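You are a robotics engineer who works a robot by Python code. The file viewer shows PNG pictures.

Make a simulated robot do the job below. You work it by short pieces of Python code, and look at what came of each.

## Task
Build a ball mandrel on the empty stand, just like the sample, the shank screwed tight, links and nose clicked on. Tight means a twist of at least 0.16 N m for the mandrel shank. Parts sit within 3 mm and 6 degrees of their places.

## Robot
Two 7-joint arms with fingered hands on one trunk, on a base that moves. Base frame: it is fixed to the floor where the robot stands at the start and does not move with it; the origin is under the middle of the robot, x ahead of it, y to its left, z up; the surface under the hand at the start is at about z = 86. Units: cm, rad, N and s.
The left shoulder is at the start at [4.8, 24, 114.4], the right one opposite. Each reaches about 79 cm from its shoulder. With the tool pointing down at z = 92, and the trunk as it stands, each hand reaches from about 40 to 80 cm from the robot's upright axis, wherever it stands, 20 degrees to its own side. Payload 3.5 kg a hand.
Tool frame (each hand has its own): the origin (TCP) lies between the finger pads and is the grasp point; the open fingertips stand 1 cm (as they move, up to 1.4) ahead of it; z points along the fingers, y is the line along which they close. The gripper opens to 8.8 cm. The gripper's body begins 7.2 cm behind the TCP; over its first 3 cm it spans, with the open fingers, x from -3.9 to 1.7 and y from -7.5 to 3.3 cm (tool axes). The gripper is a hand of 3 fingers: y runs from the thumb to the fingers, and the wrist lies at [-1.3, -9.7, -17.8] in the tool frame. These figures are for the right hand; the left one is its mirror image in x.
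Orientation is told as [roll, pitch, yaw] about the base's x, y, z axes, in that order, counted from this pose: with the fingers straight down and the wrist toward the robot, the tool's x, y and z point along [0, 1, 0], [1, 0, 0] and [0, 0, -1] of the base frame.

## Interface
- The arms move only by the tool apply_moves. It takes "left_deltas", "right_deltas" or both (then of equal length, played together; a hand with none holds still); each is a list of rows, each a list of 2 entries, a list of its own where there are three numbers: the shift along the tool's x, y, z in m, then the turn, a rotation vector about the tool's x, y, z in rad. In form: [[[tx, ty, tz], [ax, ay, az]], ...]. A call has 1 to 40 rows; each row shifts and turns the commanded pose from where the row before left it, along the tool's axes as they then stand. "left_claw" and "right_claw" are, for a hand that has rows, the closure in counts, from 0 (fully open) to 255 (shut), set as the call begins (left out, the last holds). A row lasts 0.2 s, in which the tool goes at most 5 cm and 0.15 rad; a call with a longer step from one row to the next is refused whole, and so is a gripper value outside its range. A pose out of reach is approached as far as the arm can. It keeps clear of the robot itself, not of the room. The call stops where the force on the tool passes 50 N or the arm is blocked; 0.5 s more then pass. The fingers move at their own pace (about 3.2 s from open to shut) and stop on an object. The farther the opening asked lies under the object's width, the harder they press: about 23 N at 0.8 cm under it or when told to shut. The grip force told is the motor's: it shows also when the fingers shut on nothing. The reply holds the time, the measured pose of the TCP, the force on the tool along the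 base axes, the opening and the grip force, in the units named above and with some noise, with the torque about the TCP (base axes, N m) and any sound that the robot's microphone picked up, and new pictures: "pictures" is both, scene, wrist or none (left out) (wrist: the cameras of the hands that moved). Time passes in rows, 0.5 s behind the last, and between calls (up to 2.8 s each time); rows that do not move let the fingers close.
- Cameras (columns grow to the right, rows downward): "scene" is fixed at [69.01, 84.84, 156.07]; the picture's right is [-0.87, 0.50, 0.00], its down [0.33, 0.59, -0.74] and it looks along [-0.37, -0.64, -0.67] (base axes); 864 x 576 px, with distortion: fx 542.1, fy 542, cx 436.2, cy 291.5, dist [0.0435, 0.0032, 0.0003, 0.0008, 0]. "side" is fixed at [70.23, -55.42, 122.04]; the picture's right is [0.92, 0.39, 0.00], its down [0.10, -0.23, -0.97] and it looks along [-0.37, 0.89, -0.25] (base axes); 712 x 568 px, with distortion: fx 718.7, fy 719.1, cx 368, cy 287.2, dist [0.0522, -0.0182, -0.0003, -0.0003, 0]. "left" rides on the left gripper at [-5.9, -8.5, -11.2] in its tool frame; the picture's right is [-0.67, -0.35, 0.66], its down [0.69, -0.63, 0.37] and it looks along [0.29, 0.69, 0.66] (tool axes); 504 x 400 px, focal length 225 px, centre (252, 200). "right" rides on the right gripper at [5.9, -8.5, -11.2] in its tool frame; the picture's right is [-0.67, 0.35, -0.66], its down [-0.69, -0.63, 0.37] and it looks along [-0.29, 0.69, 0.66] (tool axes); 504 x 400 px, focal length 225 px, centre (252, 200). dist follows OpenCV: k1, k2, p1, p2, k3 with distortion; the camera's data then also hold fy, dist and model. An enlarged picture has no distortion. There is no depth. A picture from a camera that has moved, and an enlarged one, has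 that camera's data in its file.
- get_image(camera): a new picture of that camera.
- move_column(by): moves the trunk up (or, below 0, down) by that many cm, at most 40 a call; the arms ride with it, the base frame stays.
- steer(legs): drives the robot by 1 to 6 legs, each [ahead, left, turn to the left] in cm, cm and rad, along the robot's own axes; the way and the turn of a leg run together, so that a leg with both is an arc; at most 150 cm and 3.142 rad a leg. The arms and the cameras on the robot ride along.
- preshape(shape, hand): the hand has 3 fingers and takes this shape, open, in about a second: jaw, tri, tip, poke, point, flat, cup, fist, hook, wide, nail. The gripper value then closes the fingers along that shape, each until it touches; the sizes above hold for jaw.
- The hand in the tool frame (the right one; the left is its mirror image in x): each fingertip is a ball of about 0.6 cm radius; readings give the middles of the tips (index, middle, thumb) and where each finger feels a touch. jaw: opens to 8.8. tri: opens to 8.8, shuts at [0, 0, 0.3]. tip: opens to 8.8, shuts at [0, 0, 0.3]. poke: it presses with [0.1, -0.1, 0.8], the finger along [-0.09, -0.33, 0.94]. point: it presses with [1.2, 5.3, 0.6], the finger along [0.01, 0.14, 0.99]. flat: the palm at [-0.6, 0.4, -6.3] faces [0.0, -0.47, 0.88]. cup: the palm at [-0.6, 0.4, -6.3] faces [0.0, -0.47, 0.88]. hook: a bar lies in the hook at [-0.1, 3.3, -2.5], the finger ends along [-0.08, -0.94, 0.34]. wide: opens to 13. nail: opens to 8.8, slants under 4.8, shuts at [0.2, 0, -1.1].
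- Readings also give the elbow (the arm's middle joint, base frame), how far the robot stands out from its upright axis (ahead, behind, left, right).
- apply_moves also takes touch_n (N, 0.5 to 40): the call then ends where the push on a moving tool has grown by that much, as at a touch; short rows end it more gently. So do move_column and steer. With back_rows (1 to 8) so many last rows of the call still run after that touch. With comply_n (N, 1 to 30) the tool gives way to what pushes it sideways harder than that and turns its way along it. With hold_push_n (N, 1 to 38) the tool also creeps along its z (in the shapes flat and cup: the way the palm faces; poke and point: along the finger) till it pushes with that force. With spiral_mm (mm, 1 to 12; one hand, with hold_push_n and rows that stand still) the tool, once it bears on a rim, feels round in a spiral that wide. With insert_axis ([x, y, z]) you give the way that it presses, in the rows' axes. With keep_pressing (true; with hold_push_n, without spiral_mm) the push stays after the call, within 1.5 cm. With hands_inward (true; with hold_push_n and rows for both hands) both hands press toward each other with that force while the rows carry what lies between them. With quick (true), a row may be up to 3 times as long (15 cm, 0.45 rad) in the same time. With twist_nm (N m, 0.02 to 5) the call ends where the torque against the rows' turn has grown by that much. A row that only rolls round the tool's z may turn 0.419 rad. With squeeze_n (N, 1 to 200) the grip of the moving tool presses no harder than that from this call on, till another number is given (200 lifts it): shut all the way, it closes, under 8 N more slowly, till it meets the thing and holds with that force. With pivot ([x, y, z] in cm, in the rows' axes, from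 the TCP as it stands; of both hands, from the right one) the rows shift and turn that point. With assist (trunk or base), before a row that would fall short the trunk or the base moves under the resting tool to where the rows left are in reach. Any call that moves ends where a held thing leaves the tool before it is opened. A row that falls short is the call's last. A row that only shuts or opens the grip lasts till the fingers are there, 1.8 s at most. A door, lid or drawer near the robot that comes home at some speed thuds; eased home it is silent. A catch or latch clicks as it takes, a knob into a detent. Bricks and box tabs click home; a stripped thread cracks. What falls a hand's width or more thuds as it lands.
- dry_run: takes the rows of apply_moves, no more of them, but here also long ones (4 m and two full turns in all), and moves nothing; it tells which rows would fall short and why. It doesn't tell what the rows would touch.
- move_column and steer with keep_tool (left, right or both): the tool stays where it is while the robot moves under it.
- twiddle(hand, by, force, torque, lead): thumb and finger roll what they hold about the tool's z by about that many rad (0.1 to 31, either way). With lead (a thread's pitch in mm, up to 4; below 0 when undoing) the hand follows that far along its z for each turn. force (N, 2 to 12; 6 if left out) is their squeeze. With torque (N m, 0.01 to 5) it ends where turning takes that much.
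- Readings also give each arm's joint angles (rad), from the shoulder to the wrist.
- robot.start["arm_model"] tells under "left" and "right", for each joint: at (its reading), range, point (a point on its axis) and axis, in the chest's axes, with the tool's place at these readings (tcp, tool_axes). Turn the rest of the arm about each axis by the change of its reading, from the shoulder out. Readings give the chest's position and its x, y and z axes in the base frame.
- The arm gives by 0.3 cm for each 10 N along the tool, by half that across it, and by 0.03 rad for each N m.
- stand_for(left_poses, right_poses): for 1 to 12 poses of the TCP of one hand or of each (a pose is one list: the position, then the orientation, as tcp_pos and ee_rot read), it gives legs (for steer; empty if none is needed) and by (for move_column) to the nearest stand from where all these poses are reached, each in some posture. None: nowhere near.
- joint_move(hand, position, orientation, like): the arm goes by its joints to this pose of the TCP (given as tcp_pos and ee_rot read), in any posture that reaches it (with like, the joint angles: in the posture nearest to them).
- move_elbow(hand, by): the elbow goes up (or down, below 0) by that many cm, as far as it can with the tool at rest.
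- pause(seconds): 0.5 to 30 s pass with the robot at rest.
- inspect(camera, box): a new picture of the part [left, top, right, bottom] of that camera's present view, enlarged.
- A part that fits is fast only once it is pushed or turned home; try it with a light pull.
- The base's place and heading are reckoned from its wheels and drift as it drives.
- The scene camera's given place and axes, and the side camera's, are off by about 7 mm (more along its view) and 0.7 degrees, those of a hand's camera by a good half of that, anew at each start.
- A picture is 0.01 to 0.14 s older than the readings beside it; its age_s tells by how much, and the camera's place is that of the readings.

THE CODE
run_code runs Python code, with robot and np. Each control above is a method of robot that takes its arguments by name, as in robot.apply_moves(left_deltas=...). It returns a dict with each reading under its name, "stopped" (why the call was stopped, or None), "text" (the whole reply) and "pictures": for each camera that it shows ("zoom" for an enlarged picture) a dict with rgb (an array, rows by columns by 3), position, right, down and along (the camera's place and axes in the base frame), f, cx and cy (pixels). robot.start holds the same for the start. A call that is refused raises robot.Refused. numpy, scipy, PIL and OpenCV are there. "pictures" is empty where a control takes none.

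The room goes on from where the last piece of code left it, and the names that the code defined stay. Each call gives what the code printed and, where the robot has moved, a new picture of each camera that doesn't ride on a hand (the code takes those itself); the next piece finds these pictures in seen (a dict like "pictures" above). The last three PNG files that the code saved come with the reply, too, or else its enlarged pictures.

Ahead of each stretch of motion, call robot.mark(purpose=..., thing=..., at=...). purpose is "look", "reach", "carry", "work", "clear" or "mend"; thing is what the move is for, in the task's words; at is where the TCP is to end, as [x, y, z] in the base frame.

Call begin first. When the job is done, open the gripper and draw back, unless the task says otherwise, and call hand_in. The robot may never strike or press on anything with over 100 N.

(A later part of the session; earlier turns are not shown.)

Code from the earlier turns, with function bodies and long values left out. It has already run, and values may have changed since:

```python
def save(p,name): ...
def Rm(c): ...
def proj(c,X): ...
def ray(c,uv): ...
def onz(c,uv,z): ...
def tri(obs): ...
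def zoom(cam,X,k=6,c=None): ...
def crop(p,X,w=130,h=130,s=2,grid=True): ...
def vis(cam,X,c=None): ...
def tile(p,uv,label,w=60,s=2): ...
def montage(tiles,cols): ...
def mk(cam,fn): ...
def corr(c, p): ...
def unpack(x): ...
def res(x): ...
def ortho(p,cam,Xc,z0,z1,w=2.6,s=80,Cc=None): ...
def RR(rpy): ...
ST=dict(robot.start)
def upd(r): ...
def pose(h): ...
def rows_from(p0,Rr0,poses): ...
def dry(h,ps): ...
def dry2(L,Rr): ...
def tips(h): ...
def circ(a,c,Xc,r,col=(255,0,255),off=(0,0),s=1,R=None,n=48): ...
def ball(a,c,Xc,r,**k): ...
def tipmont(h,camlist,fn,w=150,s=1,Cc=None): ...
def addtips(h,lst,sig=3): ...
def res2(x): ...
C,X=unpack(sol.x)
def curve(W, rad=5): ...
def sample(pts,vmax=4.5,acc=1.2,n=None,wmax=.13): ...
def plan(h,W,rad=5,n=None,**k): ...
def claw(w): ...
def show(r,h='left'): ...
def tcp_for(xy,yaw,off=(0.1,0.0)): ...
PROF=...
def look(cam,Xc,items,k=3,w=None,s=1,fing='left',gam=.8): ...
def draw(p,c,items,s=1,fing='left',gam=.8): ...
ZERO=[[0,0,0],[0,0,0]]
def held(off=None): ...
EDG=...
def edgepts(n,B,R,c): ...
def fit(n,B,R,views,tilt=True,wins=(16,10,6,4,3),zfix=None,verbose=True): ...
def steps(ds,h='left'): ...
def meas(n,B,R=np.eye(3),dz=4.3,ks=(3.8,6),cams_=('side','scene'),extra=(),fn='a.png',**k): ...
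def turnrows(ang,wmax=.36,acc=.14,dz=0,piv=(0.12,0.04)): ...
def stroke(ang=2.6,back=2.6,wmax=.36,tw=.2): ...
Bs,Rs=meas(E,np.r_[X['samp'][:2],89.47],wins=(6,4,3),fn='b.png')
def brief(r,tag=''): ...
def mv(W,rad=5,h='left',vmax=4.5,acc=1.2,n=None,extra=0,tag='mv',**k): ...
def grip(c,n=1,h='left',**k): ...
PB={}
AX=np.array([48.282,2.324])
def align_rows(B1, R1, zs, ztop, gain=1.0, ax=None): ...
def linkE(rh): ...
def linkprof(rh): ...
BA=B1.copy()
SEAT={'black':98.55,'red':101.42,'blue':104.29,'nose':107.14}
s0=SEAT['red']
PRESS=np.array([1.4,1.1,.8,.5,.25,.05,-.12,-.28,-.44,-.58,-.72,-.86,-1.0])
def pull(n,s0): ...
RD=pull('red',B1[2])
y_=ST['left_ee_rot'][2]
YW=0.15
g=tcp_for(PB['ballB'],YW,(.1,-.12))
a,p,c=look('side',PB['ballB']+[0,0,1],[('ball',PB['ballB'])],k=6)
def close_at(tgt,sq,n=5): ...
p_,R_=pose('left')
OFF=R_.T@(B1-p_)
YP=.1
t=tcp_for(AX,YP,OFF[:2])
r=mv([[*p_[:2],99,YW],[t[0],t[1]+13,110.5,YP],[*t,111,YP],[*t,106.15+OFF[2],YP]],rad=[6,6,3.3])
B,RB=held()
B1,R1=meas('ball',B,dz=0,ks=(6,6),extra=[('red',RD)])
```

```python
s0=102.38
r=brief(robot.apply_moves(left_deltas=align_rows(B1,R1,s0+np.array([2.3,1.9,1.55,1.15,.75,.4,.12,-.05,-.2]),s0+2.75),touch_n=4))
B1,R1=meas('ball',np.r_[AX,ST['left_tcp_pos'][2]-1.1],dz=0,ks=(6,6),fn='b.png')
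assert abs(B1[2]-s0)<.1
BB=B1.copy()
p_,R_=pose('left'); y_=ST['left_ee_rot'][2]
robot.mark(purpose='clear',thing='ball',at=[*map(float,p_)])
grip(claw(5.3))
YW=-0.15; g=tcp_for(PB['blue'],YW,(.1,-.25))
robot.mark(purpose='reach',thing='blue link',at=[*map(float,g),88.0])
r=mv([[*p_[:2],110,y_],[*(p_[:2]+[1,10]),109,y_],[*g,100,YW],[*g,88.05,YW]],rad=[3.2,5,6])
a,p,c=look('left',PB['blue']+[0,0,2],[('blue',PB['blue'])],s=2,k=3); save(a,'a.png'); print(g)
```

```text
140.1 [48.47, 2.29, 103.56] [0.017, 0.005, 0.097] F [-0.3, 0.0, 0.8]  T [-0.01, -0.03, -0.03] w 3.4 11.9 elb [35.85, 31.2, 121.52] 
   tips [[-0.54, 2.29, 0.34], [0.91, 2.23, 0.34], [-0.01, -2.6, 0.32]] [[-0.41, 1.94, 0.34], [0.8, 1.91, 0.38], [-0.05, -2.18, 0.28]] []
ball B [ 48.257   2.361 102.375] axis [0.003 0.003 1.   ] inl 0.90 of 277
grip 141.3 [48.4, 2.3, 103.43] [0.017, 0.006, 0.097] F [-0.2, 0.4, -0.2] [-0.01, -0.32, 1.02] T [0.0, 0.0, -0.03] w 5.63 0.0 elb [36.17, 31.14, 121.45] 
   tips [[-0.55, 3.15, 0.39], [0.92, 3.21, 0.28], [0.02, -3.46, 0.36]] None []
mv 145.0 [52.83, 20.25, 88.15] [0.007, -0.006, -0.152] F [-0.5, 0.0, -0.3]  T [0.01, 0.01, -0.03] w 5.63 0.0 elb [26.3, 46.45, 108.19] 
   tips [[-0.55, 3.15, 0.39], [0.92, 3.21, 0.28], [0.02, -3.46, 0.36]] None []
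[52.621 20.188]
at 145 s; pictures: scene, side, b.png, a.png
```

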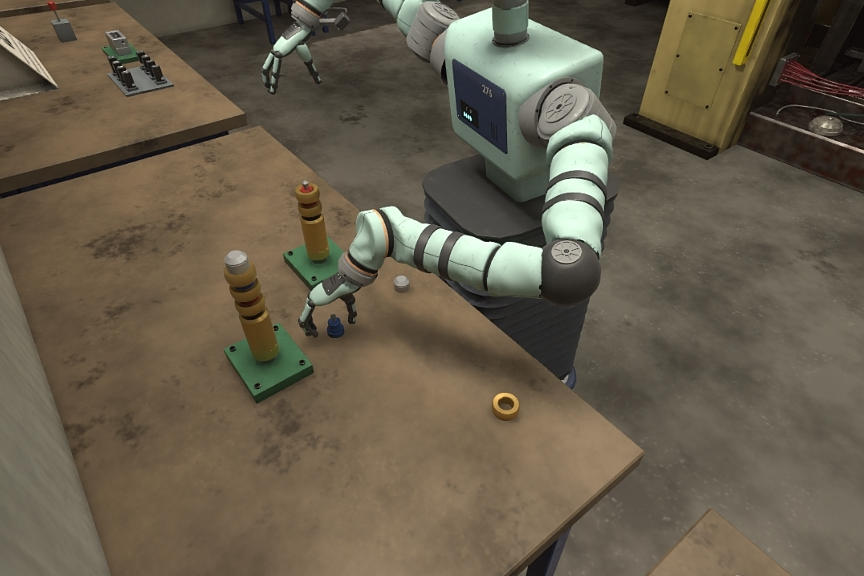

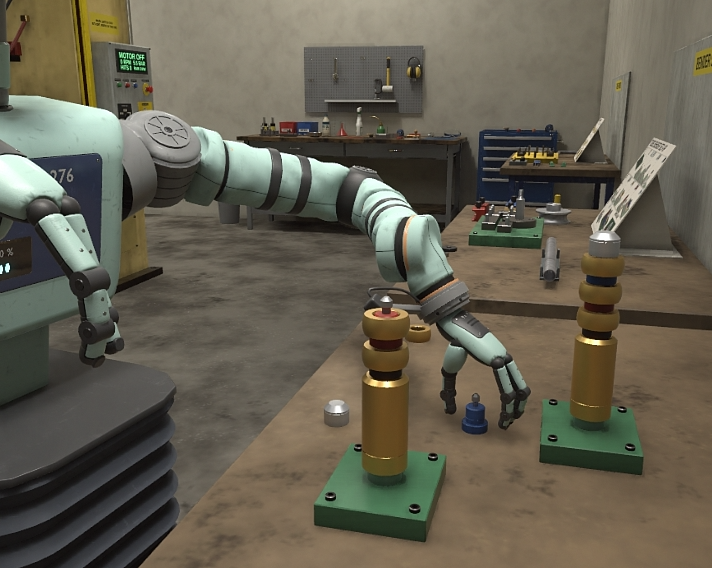

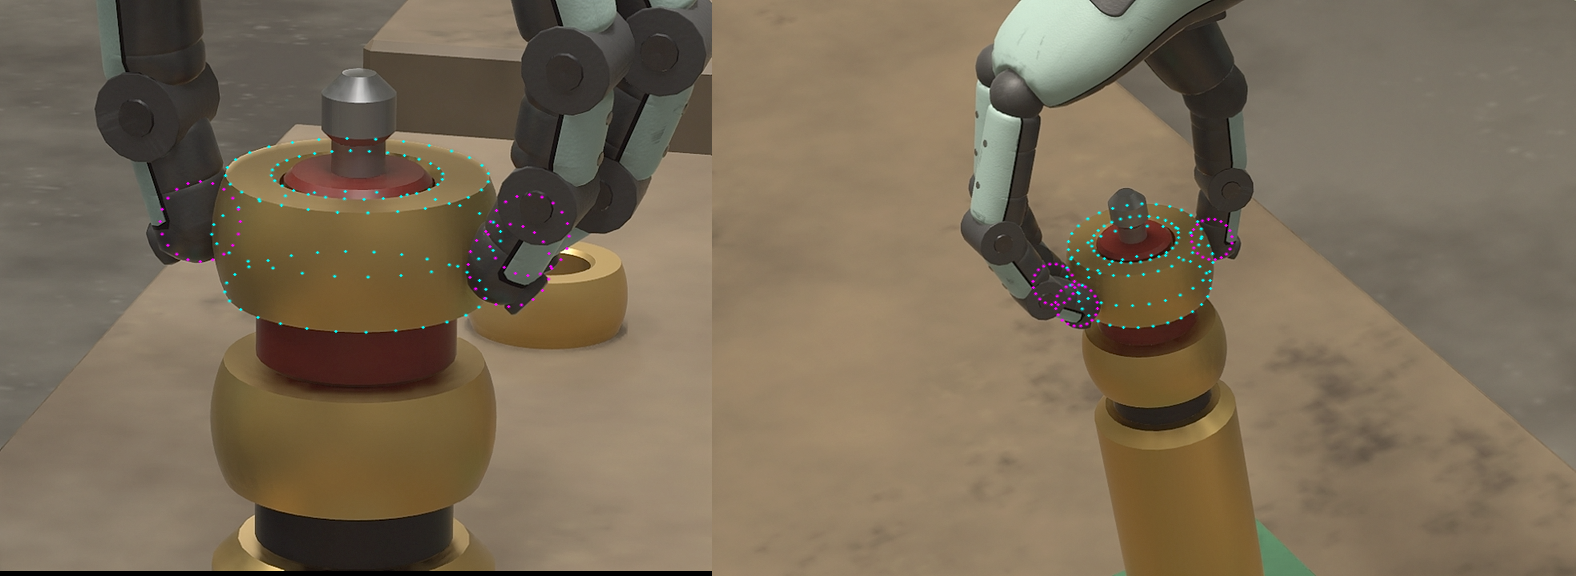

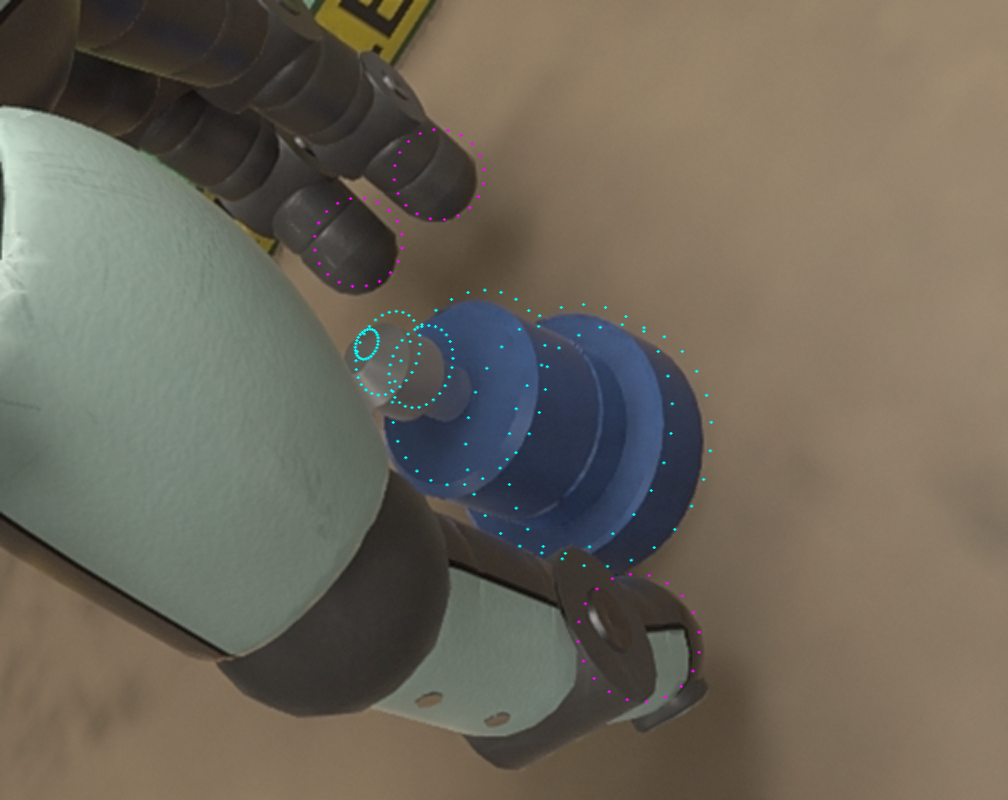

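```python
r=close_at([*g,88.08],18,n=9)
B1,R1=meas('blue',PB['blue'],dz=2.5,ks=(6,6),wins=(10,6,4,3),fn='b.png')
assert R1[2,2]>.995 and 1<ST['left_grip_width']<2.3 and len(r.get('left_touch') or [])>=3
p_,R_=pose('left'); OFF=R_.T@(B1-p_); print(OFF)
SEAT.update(blue=104.3)
YP=.15; t=tcp_for(AX,YP,OFF[:2])
robot.mark(purpose='carry',thing='blue link',at=[*map(float,t),106.4])
r=mv([[*p_[:2],102,YW],[t[0]+1,t[1]+9,112,YP],[*t,112.3,YP],[*t,SEAT['blue']+1.5+.6+OFF[2],YP]],rad=[7,4.5,3.3])
B,RB=held(); print(B)
B1,R1=meas('blue',B,dz=1.5,ks=(6,6),extra=[('red',RD)])
```

```text
close 147.4 [52.65, 20.06, 88.09] [0.007, -0.006, -0.152] F [0.3, -0.7, 0.9] [-0.01, -0.08, 0.3] T [0.01, 0.02, 0.02] w 1.35 12.6 elb [26.51, 45.92, 108.32] 
   tips [[-0.54, 0.99, 0.22], [0.86, 1.14, 0.29], [-0.09, -1.61, 0.23]] [[-0.28, 0.71, 0.35], [0.71, 0.79, 0.47], [0.01, -1.34, 0.29]] []
blue B [52.414 20.345 86.032] axis [-0.001  0.004  1.   ] inl 0.86 of 229
[ 0.232 -0.289  2.058]
mv 151.0 [48.67, 2.29, 108.51] [-0.008, 0.003, 0.152] F [0.1, 0.0, -1.4]  T [-0.02, -0.02, 0.0] w 1.19 18.2 elb [35.51, 31.03, 125.15] 
   tips [[-0.62, 0.94, 0.23], [1.05, 0.97, 0.27], [-0.18, -1.5, 0.22]] [[-0.55, 0.72, 0.32], [0.79, 0.71, 0.29], [-0.13, -1.23, 0.18]] []
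[ 48.346   2.458 106.451]
blue B [ 48.421   2.437 106.412] axis [0.017 0.016 1.   ] inl 0.75 of 223
at 151 s; pictures: scene, side, b.png, a.png
```

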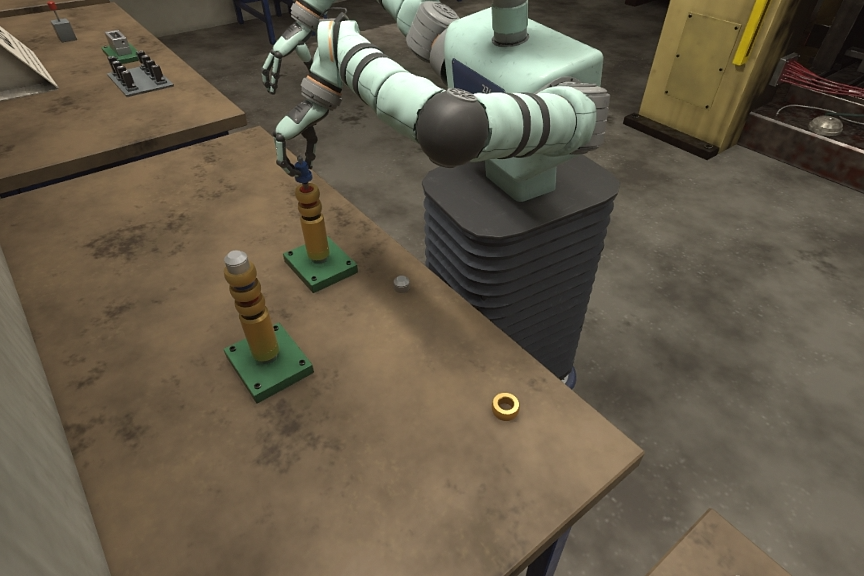

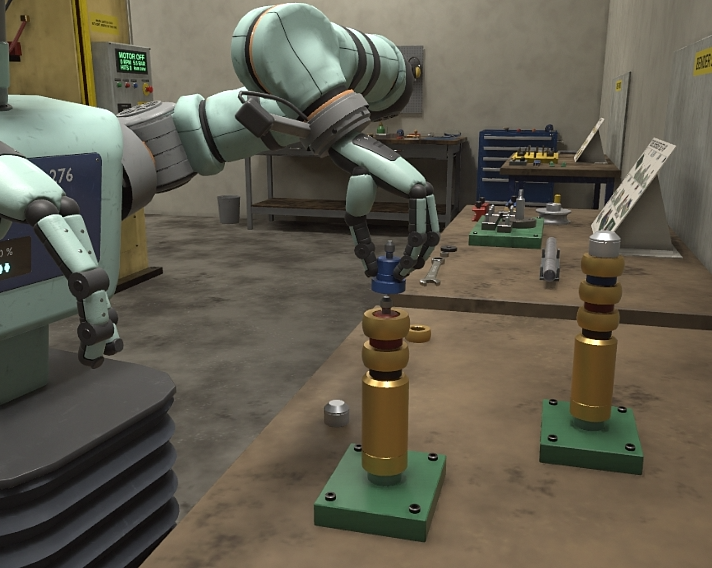

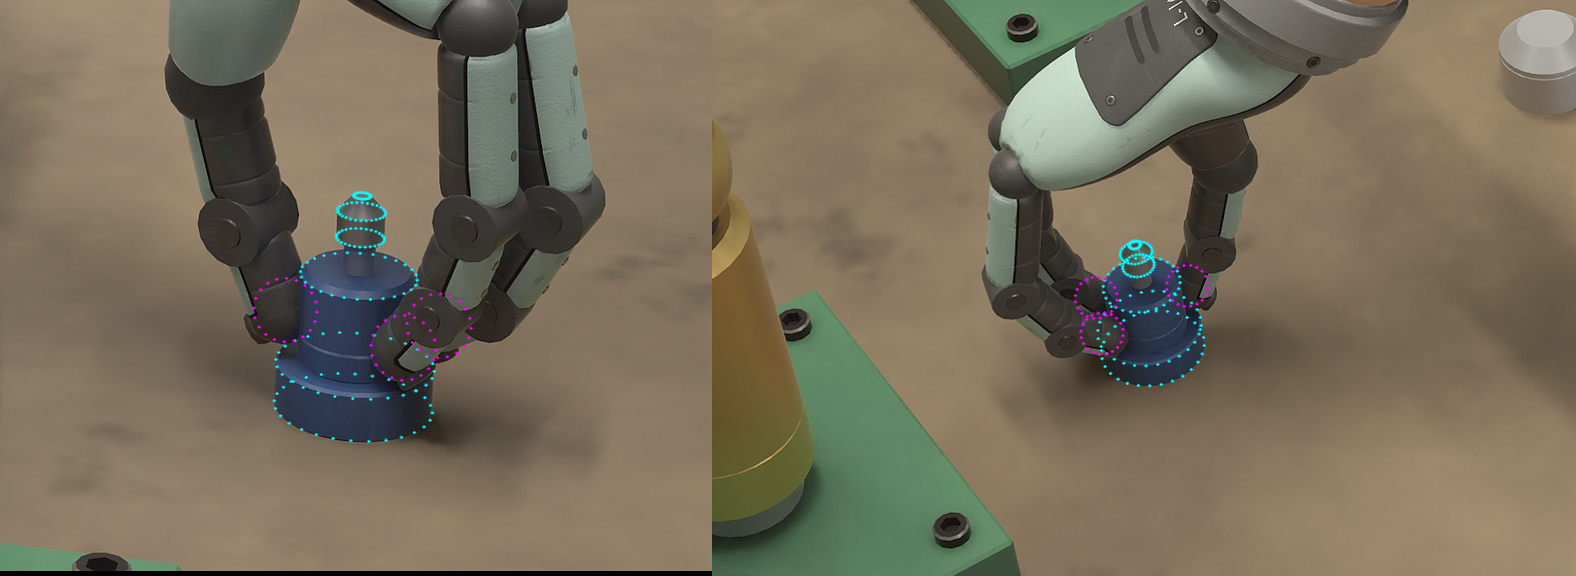

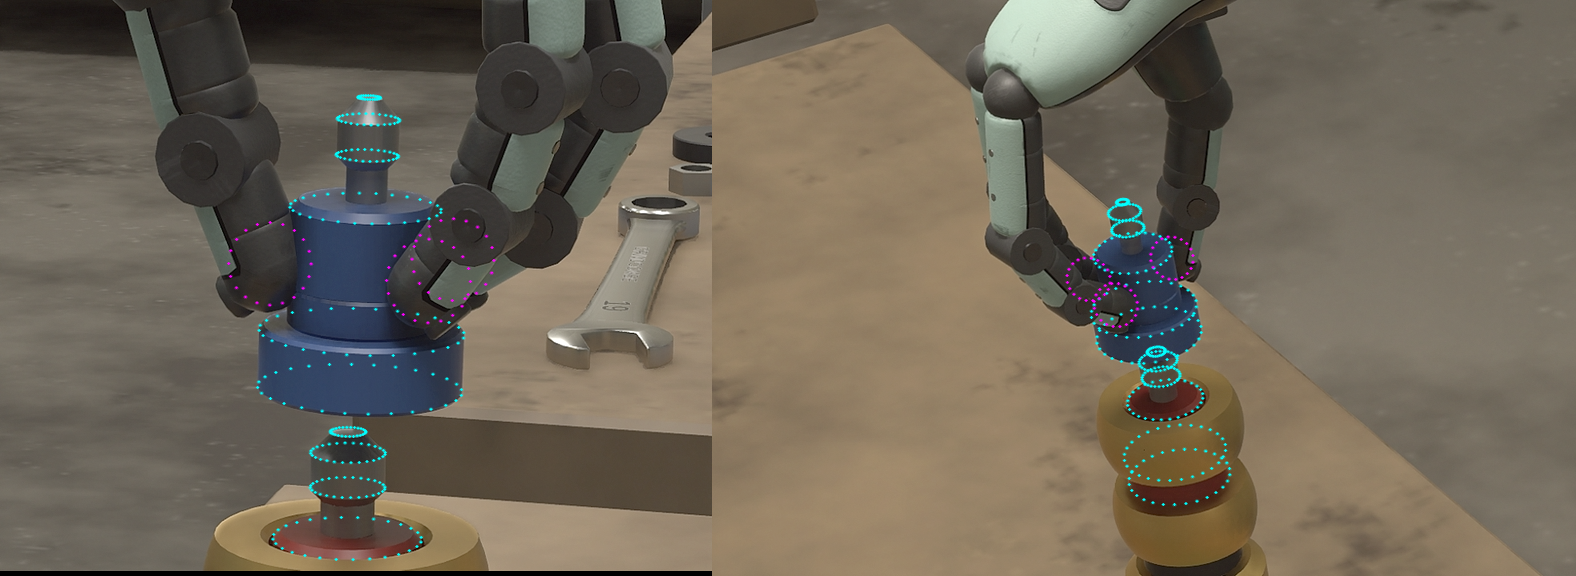

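```python
s0=SEAT['blue']; AX=np.array([48.29,2.325])
robot.mark(purpose='work',thing='blue link',at=[*map(float,t),106.2])
r=brief(robot.apply_moves(left_deltas=align_rows(B1,R1,s0+PRESS,s0+1.7),touch_n=19))
B1,R1=meas('blue',np.r_[AX,s0],dz=1.5,ks=(6,6),wins=(10,6,4,3))
```

```text
154.8 [48.56, 2.15, 106.39] [0.009, -0.022, 0.152] F [1.0, -2.4, 3.6]  T [0.01, 0.02, 0.0] w 1.25 18.0 elb [35.99, 30.49, 123.8] 
   tips [[-0.59, 0.88, 0.39], [0.9, 1.11, 0.4], [-0.11, -1.57, 0.32]] [[-0.38, 0.75, 0.38], [0.72, 0.82, 0.42], [0.02, -1.16, 0.32]] ['heard: snap', "stopped in row 15 (left hand): the force on the tool changed by as much as was asked; the commanded pose now lies on the row's line, as far along as the tool got"]
blue B [ 48.294   2.337 104.303] axis [ 0.    -0.002  1.   ] inl 0.80 of 225
at 155 s; pictures: scene, side, a.png
```

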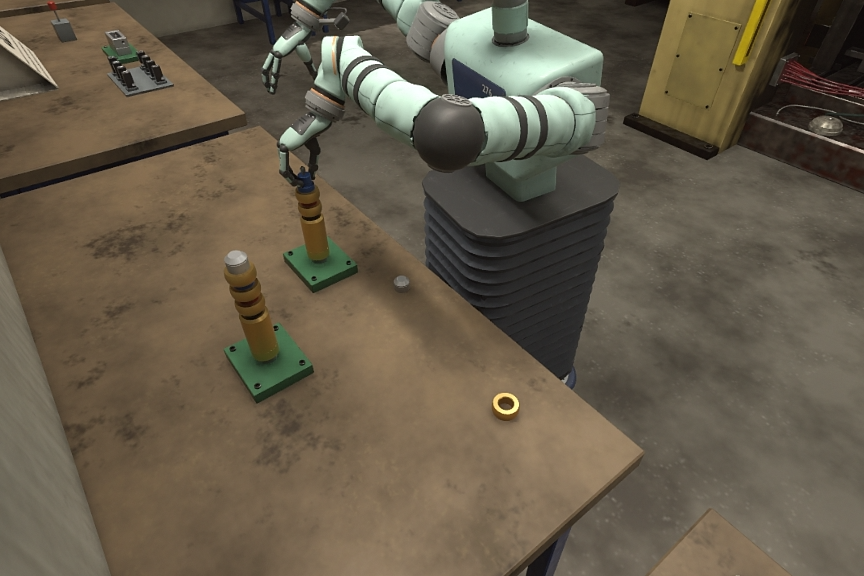

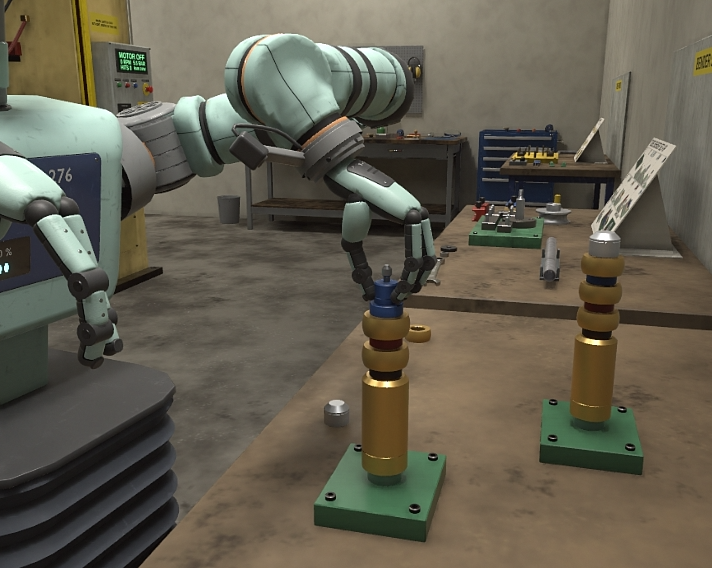

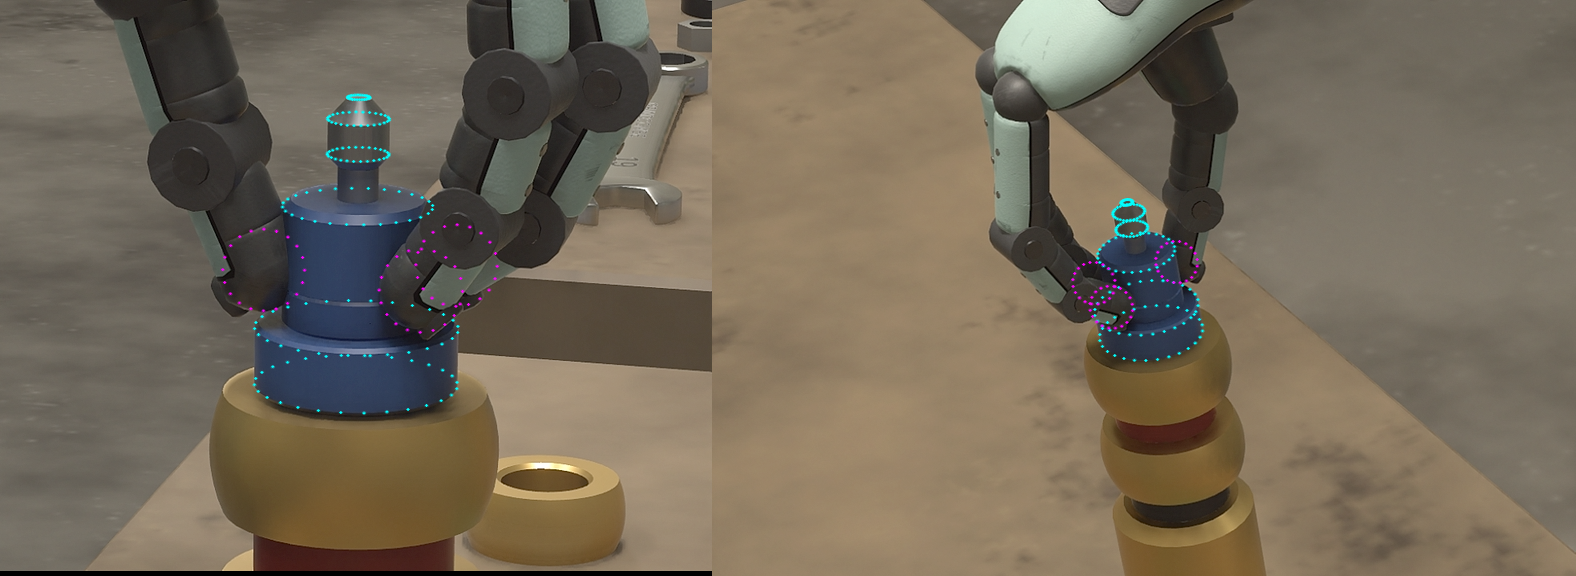

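```python
BL=pull('blue',B1[2])
p_,R_=pose('left'); y_=ST['left_ee_rot'][2]
robot.mark(purpose='clear',thing='blue link',at=[*map(float,p_)])
grip(claw(3.6))
YW=0.0; g=tcp_for(PB['ballC'],YW,(.1,-.22))
robot.mark(purpose='reach',thing='ball',at=[*map(float,g),87.2])
r=mv([[*p_[:2],113,y_],[47.5,16,111,0],[*g,98,YW],[*g,87.25,YW]],rad=[3.2,7,6],left_claw=claw(5.9))
a,p,c=look('left',PB['ballC']+[0,0,1],[('ball',PB['ballC'])],s=2,k=3); save(a,'a.png'); print(g)
```

```text
pull 156.6 [48.51, 2.09, 106.46] [0.01, -0.021, 0.15] F [-0.1, 0.3, 0.1]  T [0.03, -0.01, 0.02] w 1.26 17.9 elb [35.85, 30.42, 124.25] 
   tips [[-0.6, 0.98, 0.23], [0.9, 1.12, 0.52], [-0.12, -1.5, 0.11]] [[-0.47, 0.67, 0.3], [0.72, 0.78, 0.43], [0.09, -1.17, 0.19]] ['heard: pop', "stopped in row 5 (left hand): the force on the tool changed by as much as was asked; the commanded pose now lies on the row's line, as far along as the tool got"]
blue B [ 48.276   2.377 104.398] axis [-0.004  0.008  1.   ] inl 0.79 of 224
Traceback (most recent call last):
  File "code51", line 2, in <module>
    BL=pull('blue',B1[2])
  File "code46", line 6, in pull
    assert abs(B1[2]-s0)<.08 and r['left_contact_force'][2]<-.5 or r['stopped'] and abs(B1[2]-s0)<.05
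           ^^^^^^^^^^^^^^^^^^^^^^^^^^^^^^^^^^^^^^^^^^^^^^^^^^^^^^^^^^^^^^^^^^^^^^^^^^^^^^^^^^^^^^^^^^
AssertionError
at 157 s; pictures: scene, side, b.png
```

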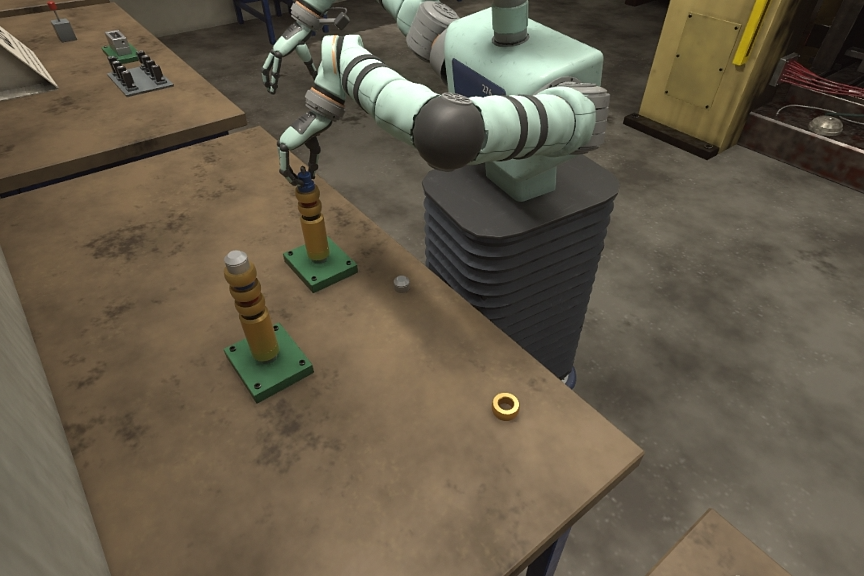

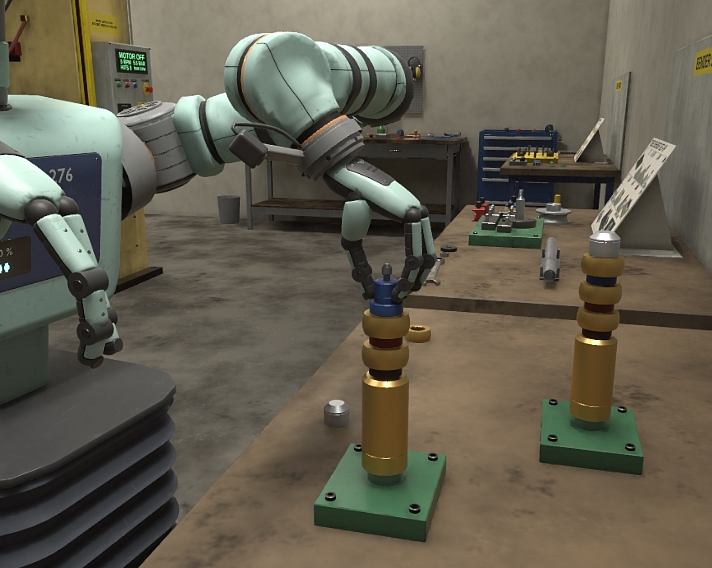

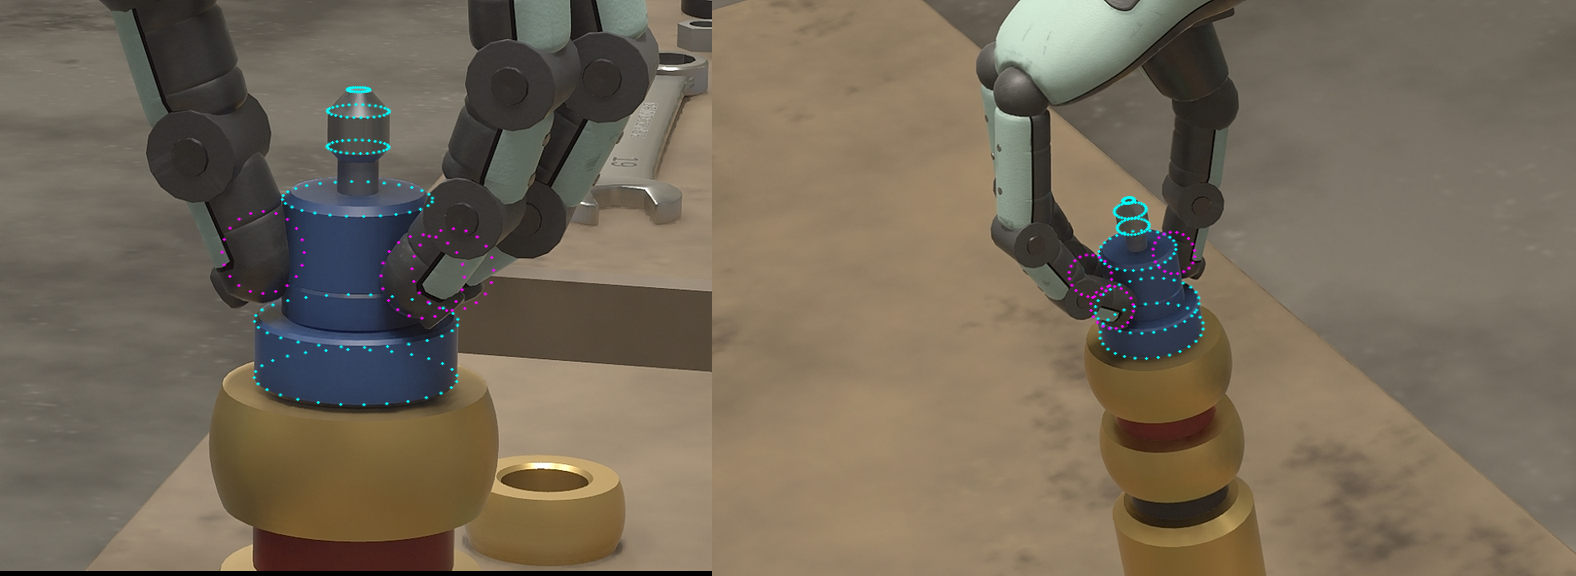

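```python
def stackview(fn='a.png',z0=97,z1=110.5):
    ims=[]
    for xy in (AX,Bs[:2]):
        parts=[]
        for za,zb in ((103.75,z1),(z0,103.75)):
            cur=robot.get_image(camera='side')['pictures']['side']
            p=zoom('side',np.r_[xy,(za+zb)/2],k=5.5,c=corr(cur,C['side']))
            parts.append(ortho(p,'side',xy,za,zb,s=80,w=3))
        ims.append(np.vstack(parts))
    save(np.hstack(ims),fn)
stackview()
EB=dict(cyl=[(2.15,.75,1.05)],rim=[(1.95,1.8,'f'),(1.95,0,'f')])
for nm,b in (('ball1',BA),('ball2',BB)):
    vv=[look(k,b+[0,0,1],[],k=6)[1:] for k in ('side','scene')]
    print(nm,b); fit(EB,b,np.eye(3),vv,wins=(12,8,4,3),tilt=False)
```

```text
ball1 [48.251  2.338 99.497]
part B [48.246  2.353 99.585] axis [0. 0. 1.] inl 0.98 of 131
ball2 [ 48.257   2.361 102.375]
part B [ 48.234   2.428 102.467] axis [0. 0. 1.] inl 0.98 of 135
at 157 s; pictures: a.png
```

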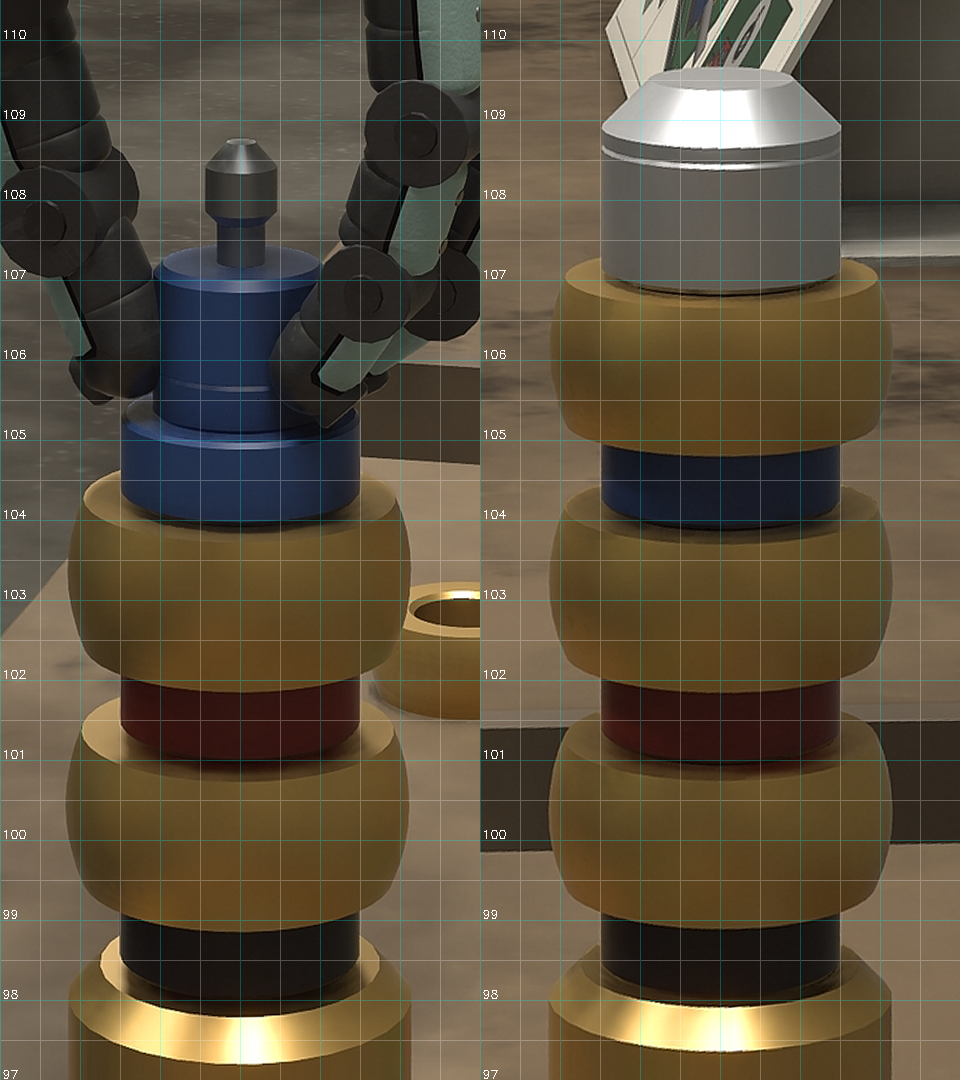

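```python
p_,R_=pose('left')
robot.mark(purpose='mend',thing='black link',at=[*map(float,p_+[0,0,1.6])])
r=brief(robot.apply_moves(left_deltas=steps([[0,0,z] for z in (.2,.35,.45,.4,.25)])))
def chain(dz):
    out=[]
    for nm,b in (('ball1',BA),('ball2',BB)):
        vv=[look(k,b+[0,0,1+dz],[],k=6)[1:] for k in ('side','scene')]
        out.append(fit(EB,b+[0,0,dz],np.eye(3),vv,wins=(16,10,6,4,3),tilt=False)[0])
    return out
o=chain(ST['left_tcp_pos'][2]-p_[2]+.09); dz=o[0][2]-BA[2]
EC=dict(cyl=[(1.5,.05,.7),(1.5,2.93,3.55),(1.5,5.8,6.55),(1.1,6.9,8.4),(.45,9.27,9.73)],rim=[(1.5,0,'f'),(1.5,2.877,'f'),(1.5,5.752,'f'),(1.5,6.612,'f'),(1.1,8.452,'f'),(.45,9.762,'f'),(.45,9.232,'f'),(.16,10.082,'a')])
EDG['chain']=EC; PROF['chain']=[(r_,z) for r_,z,m in EC['rim']]
B1,R1=meas('chain',np.r_[o[0][:2]+[.03,-.01],98.55+dz],dz=4,ks=(3.6,6),wins=(8,6,4,3))
```

```text
157.9 [48.57, 2.24, 108.27] [0.01, -0.02, 0.15] F [-0.7, 0.6, -4.8]  T [0.01, 0.0, 0.0] w 1.25 18.2 elb [35.24, 30.58, 125.17] 
   tips [[-0.6, 0.98, 0.23], [0.9, 1.12, 0.52], [-0.12, -1.5, 0.11]] [[-0.38, 0.67, 0.28], [0.64, 0.77, 0.4], [-0.01, -1.16, 0.23]] []
part B [ 48.252   2.393 101.211] axis [0. 0. 1.] inl 0.77 of 133
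part B [ 48.275   2.527 104.094] axis [0. 0. 1.] inl 0.78 of 135
chain B [ 48.273   2.237 100.265] axis [0.004 0.031 0.999] inl 0.85 of 331
at 158 s; pictures: scene, side, a.png
```

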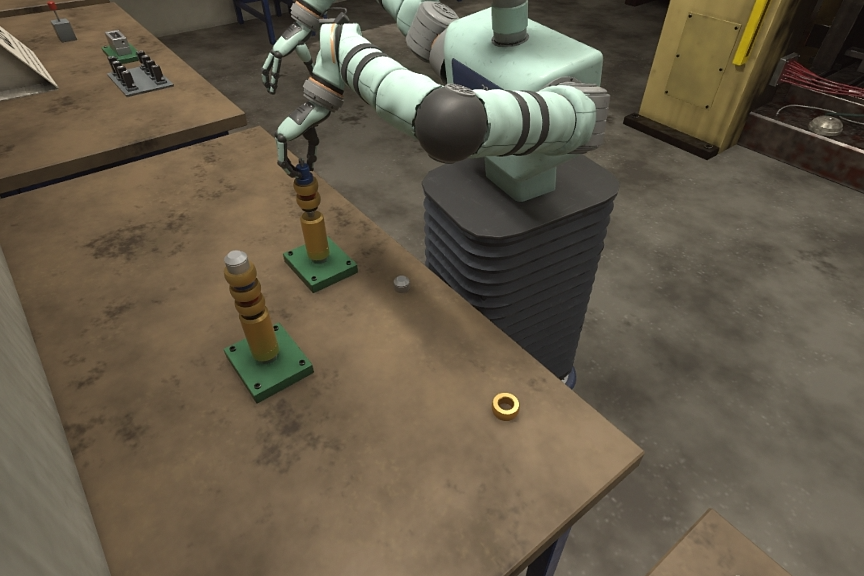

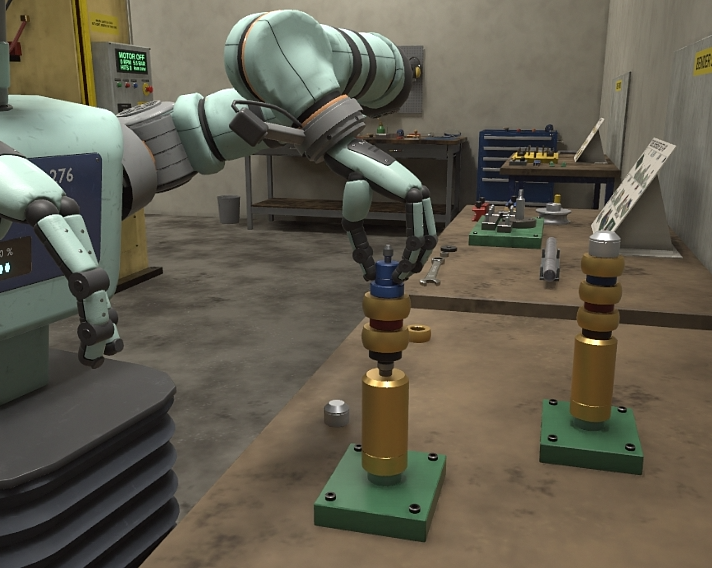

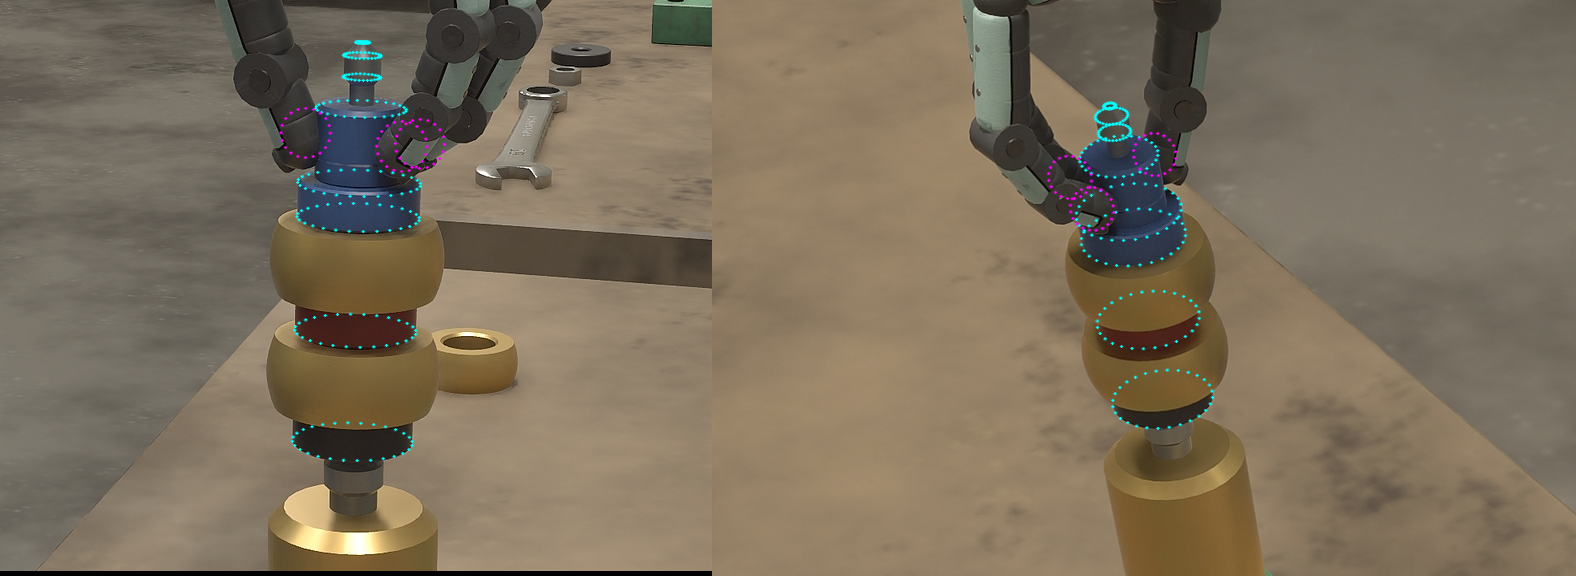

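```python
s0=98.55; AX0=np.array([48.285,2.325])
robot.mark(purpose='mend',thing='black link',at=[48.5,2.1,106.3])
r=brief(robot.apply_moves(left_deltas=align_rows(B1,R1,s0+np.array([1.15,.85,.55,.3,.1,0.0]),s0+1.45,ax=AX0),touch_n=10))
B1,R1=meas('chain',np.r_[AX0,98.66],dz=4,ks=(3.6,6),wins=(8,6,4,3))
```

```text
159.8 [48.52, 2.1, 106.49] [0.034, -0.026, 0.149] F [0.8, -0.3, -2.8]  T [0.02, -0.01, 0.02] w 1.25 18.1 elb [35.76, 30.01, 124.61] 
   tips [[-0.6, 0.98, 0.23], [0.9, 1.12, 0.52], [-0.01, -1.48, 0.2]] [[-0.33, 0.66, 0.27], [0.69, 0.75, 0.42], [0.0, -1.22, 0.27]] []
chain B [48.266  2.277 98.666] axis [-0.007  0.005  1.   ] inl 0.88 of 335
at 160 s; pictures: scene, side, a.png
```

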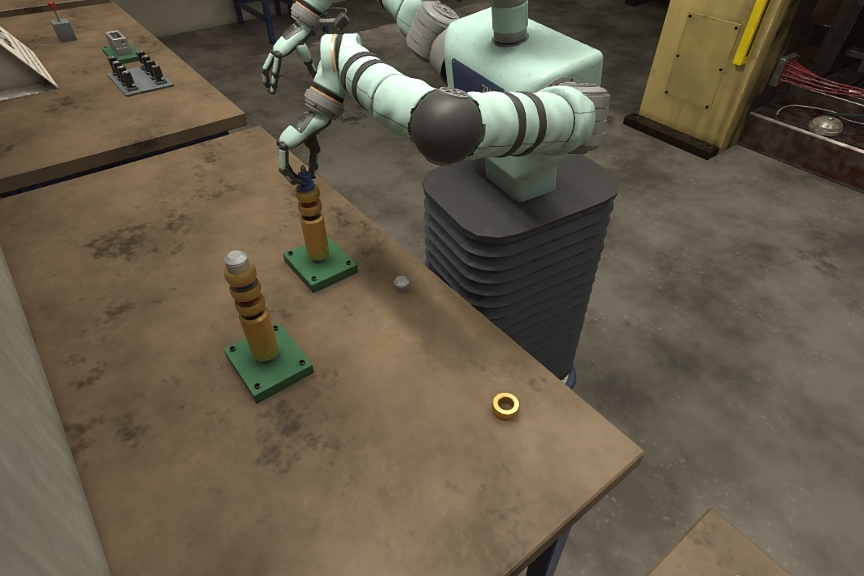

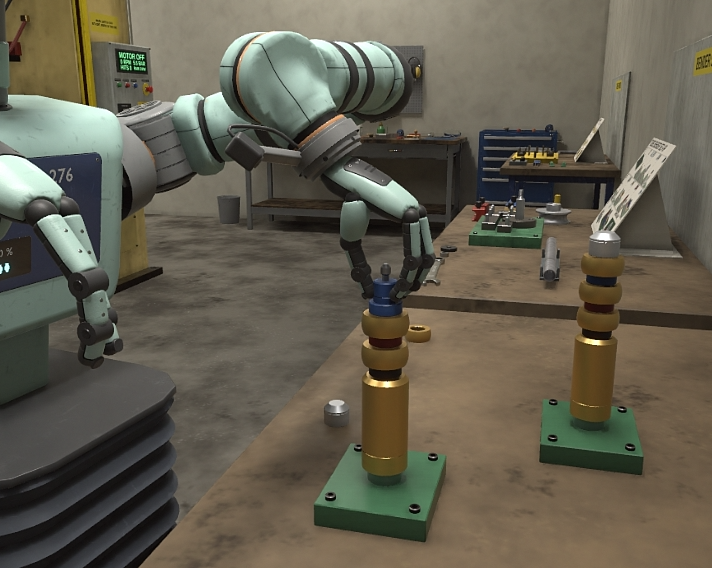

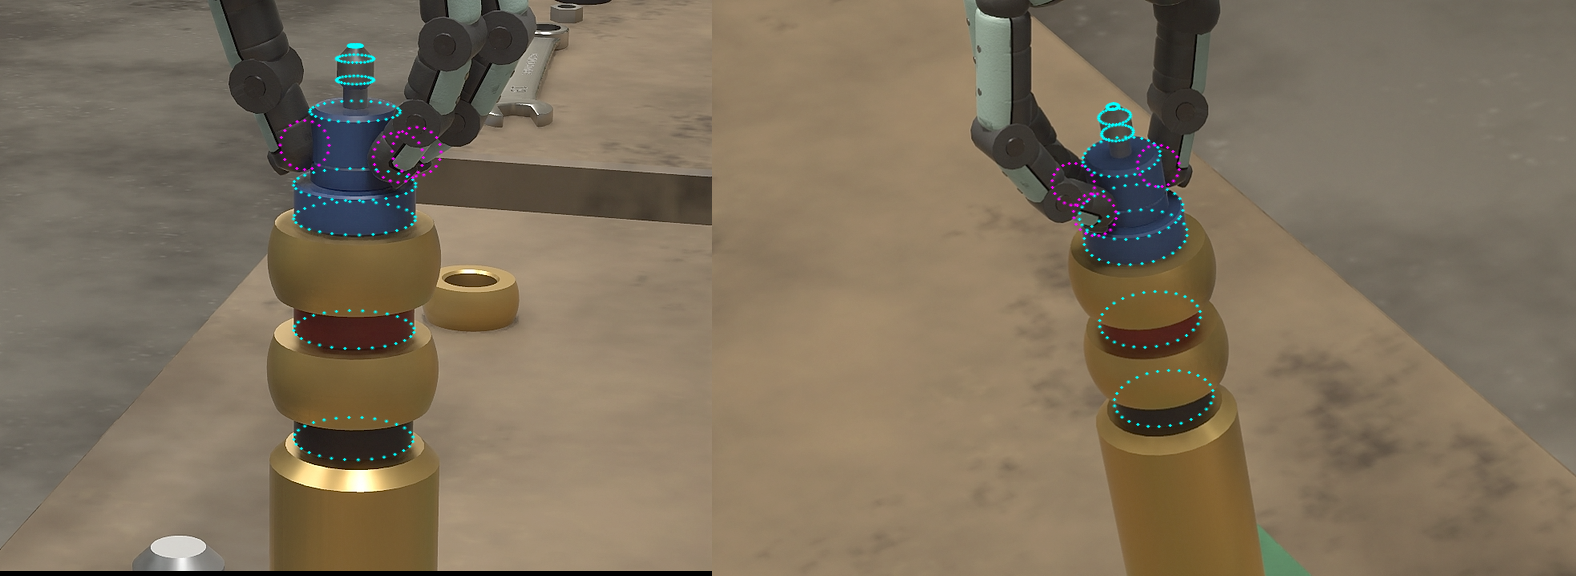

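```python
r=brief(robot.apply_moves(left_deltas=steps([[.025,0,-.15]]*2+[[0,0,-.13]]*8),touch_n=21))
B1,R1=meas('chain',np.r_[AX0,98.56],dz=4,ks=(3.6,6),wins=(8,6,4,3))
```

```text
162.6 [48.57, 1.99, 106.36] [0.036, -0.035, 0.147] F [0.8, -1.0, 0.9]  T [-0.06, -0.03, 0.03] w 1.31 17.9 elb [35.9, 29.83, 124.73] 
   tips [[-0.39, 0.88, 0.32], [1.04, 1.12, 0.29], [-0.01, -1.48, 0.2]] [[-0.16, 0.72, 0.29], [0.89, 0.77, 0.37], [0.09, -1.19, 0.17]] ["stopped in row 10 (left hand): the force on the tool changed by as much as was asked; the commanded pose now lies on the row's line, as far along as the tool got"]
chain B [48.338  2.31  98.561] axis [-0.003  0.01   1.   ] inl 0.88 of 325
at 163 s; pictures: scene, side, a.png
```

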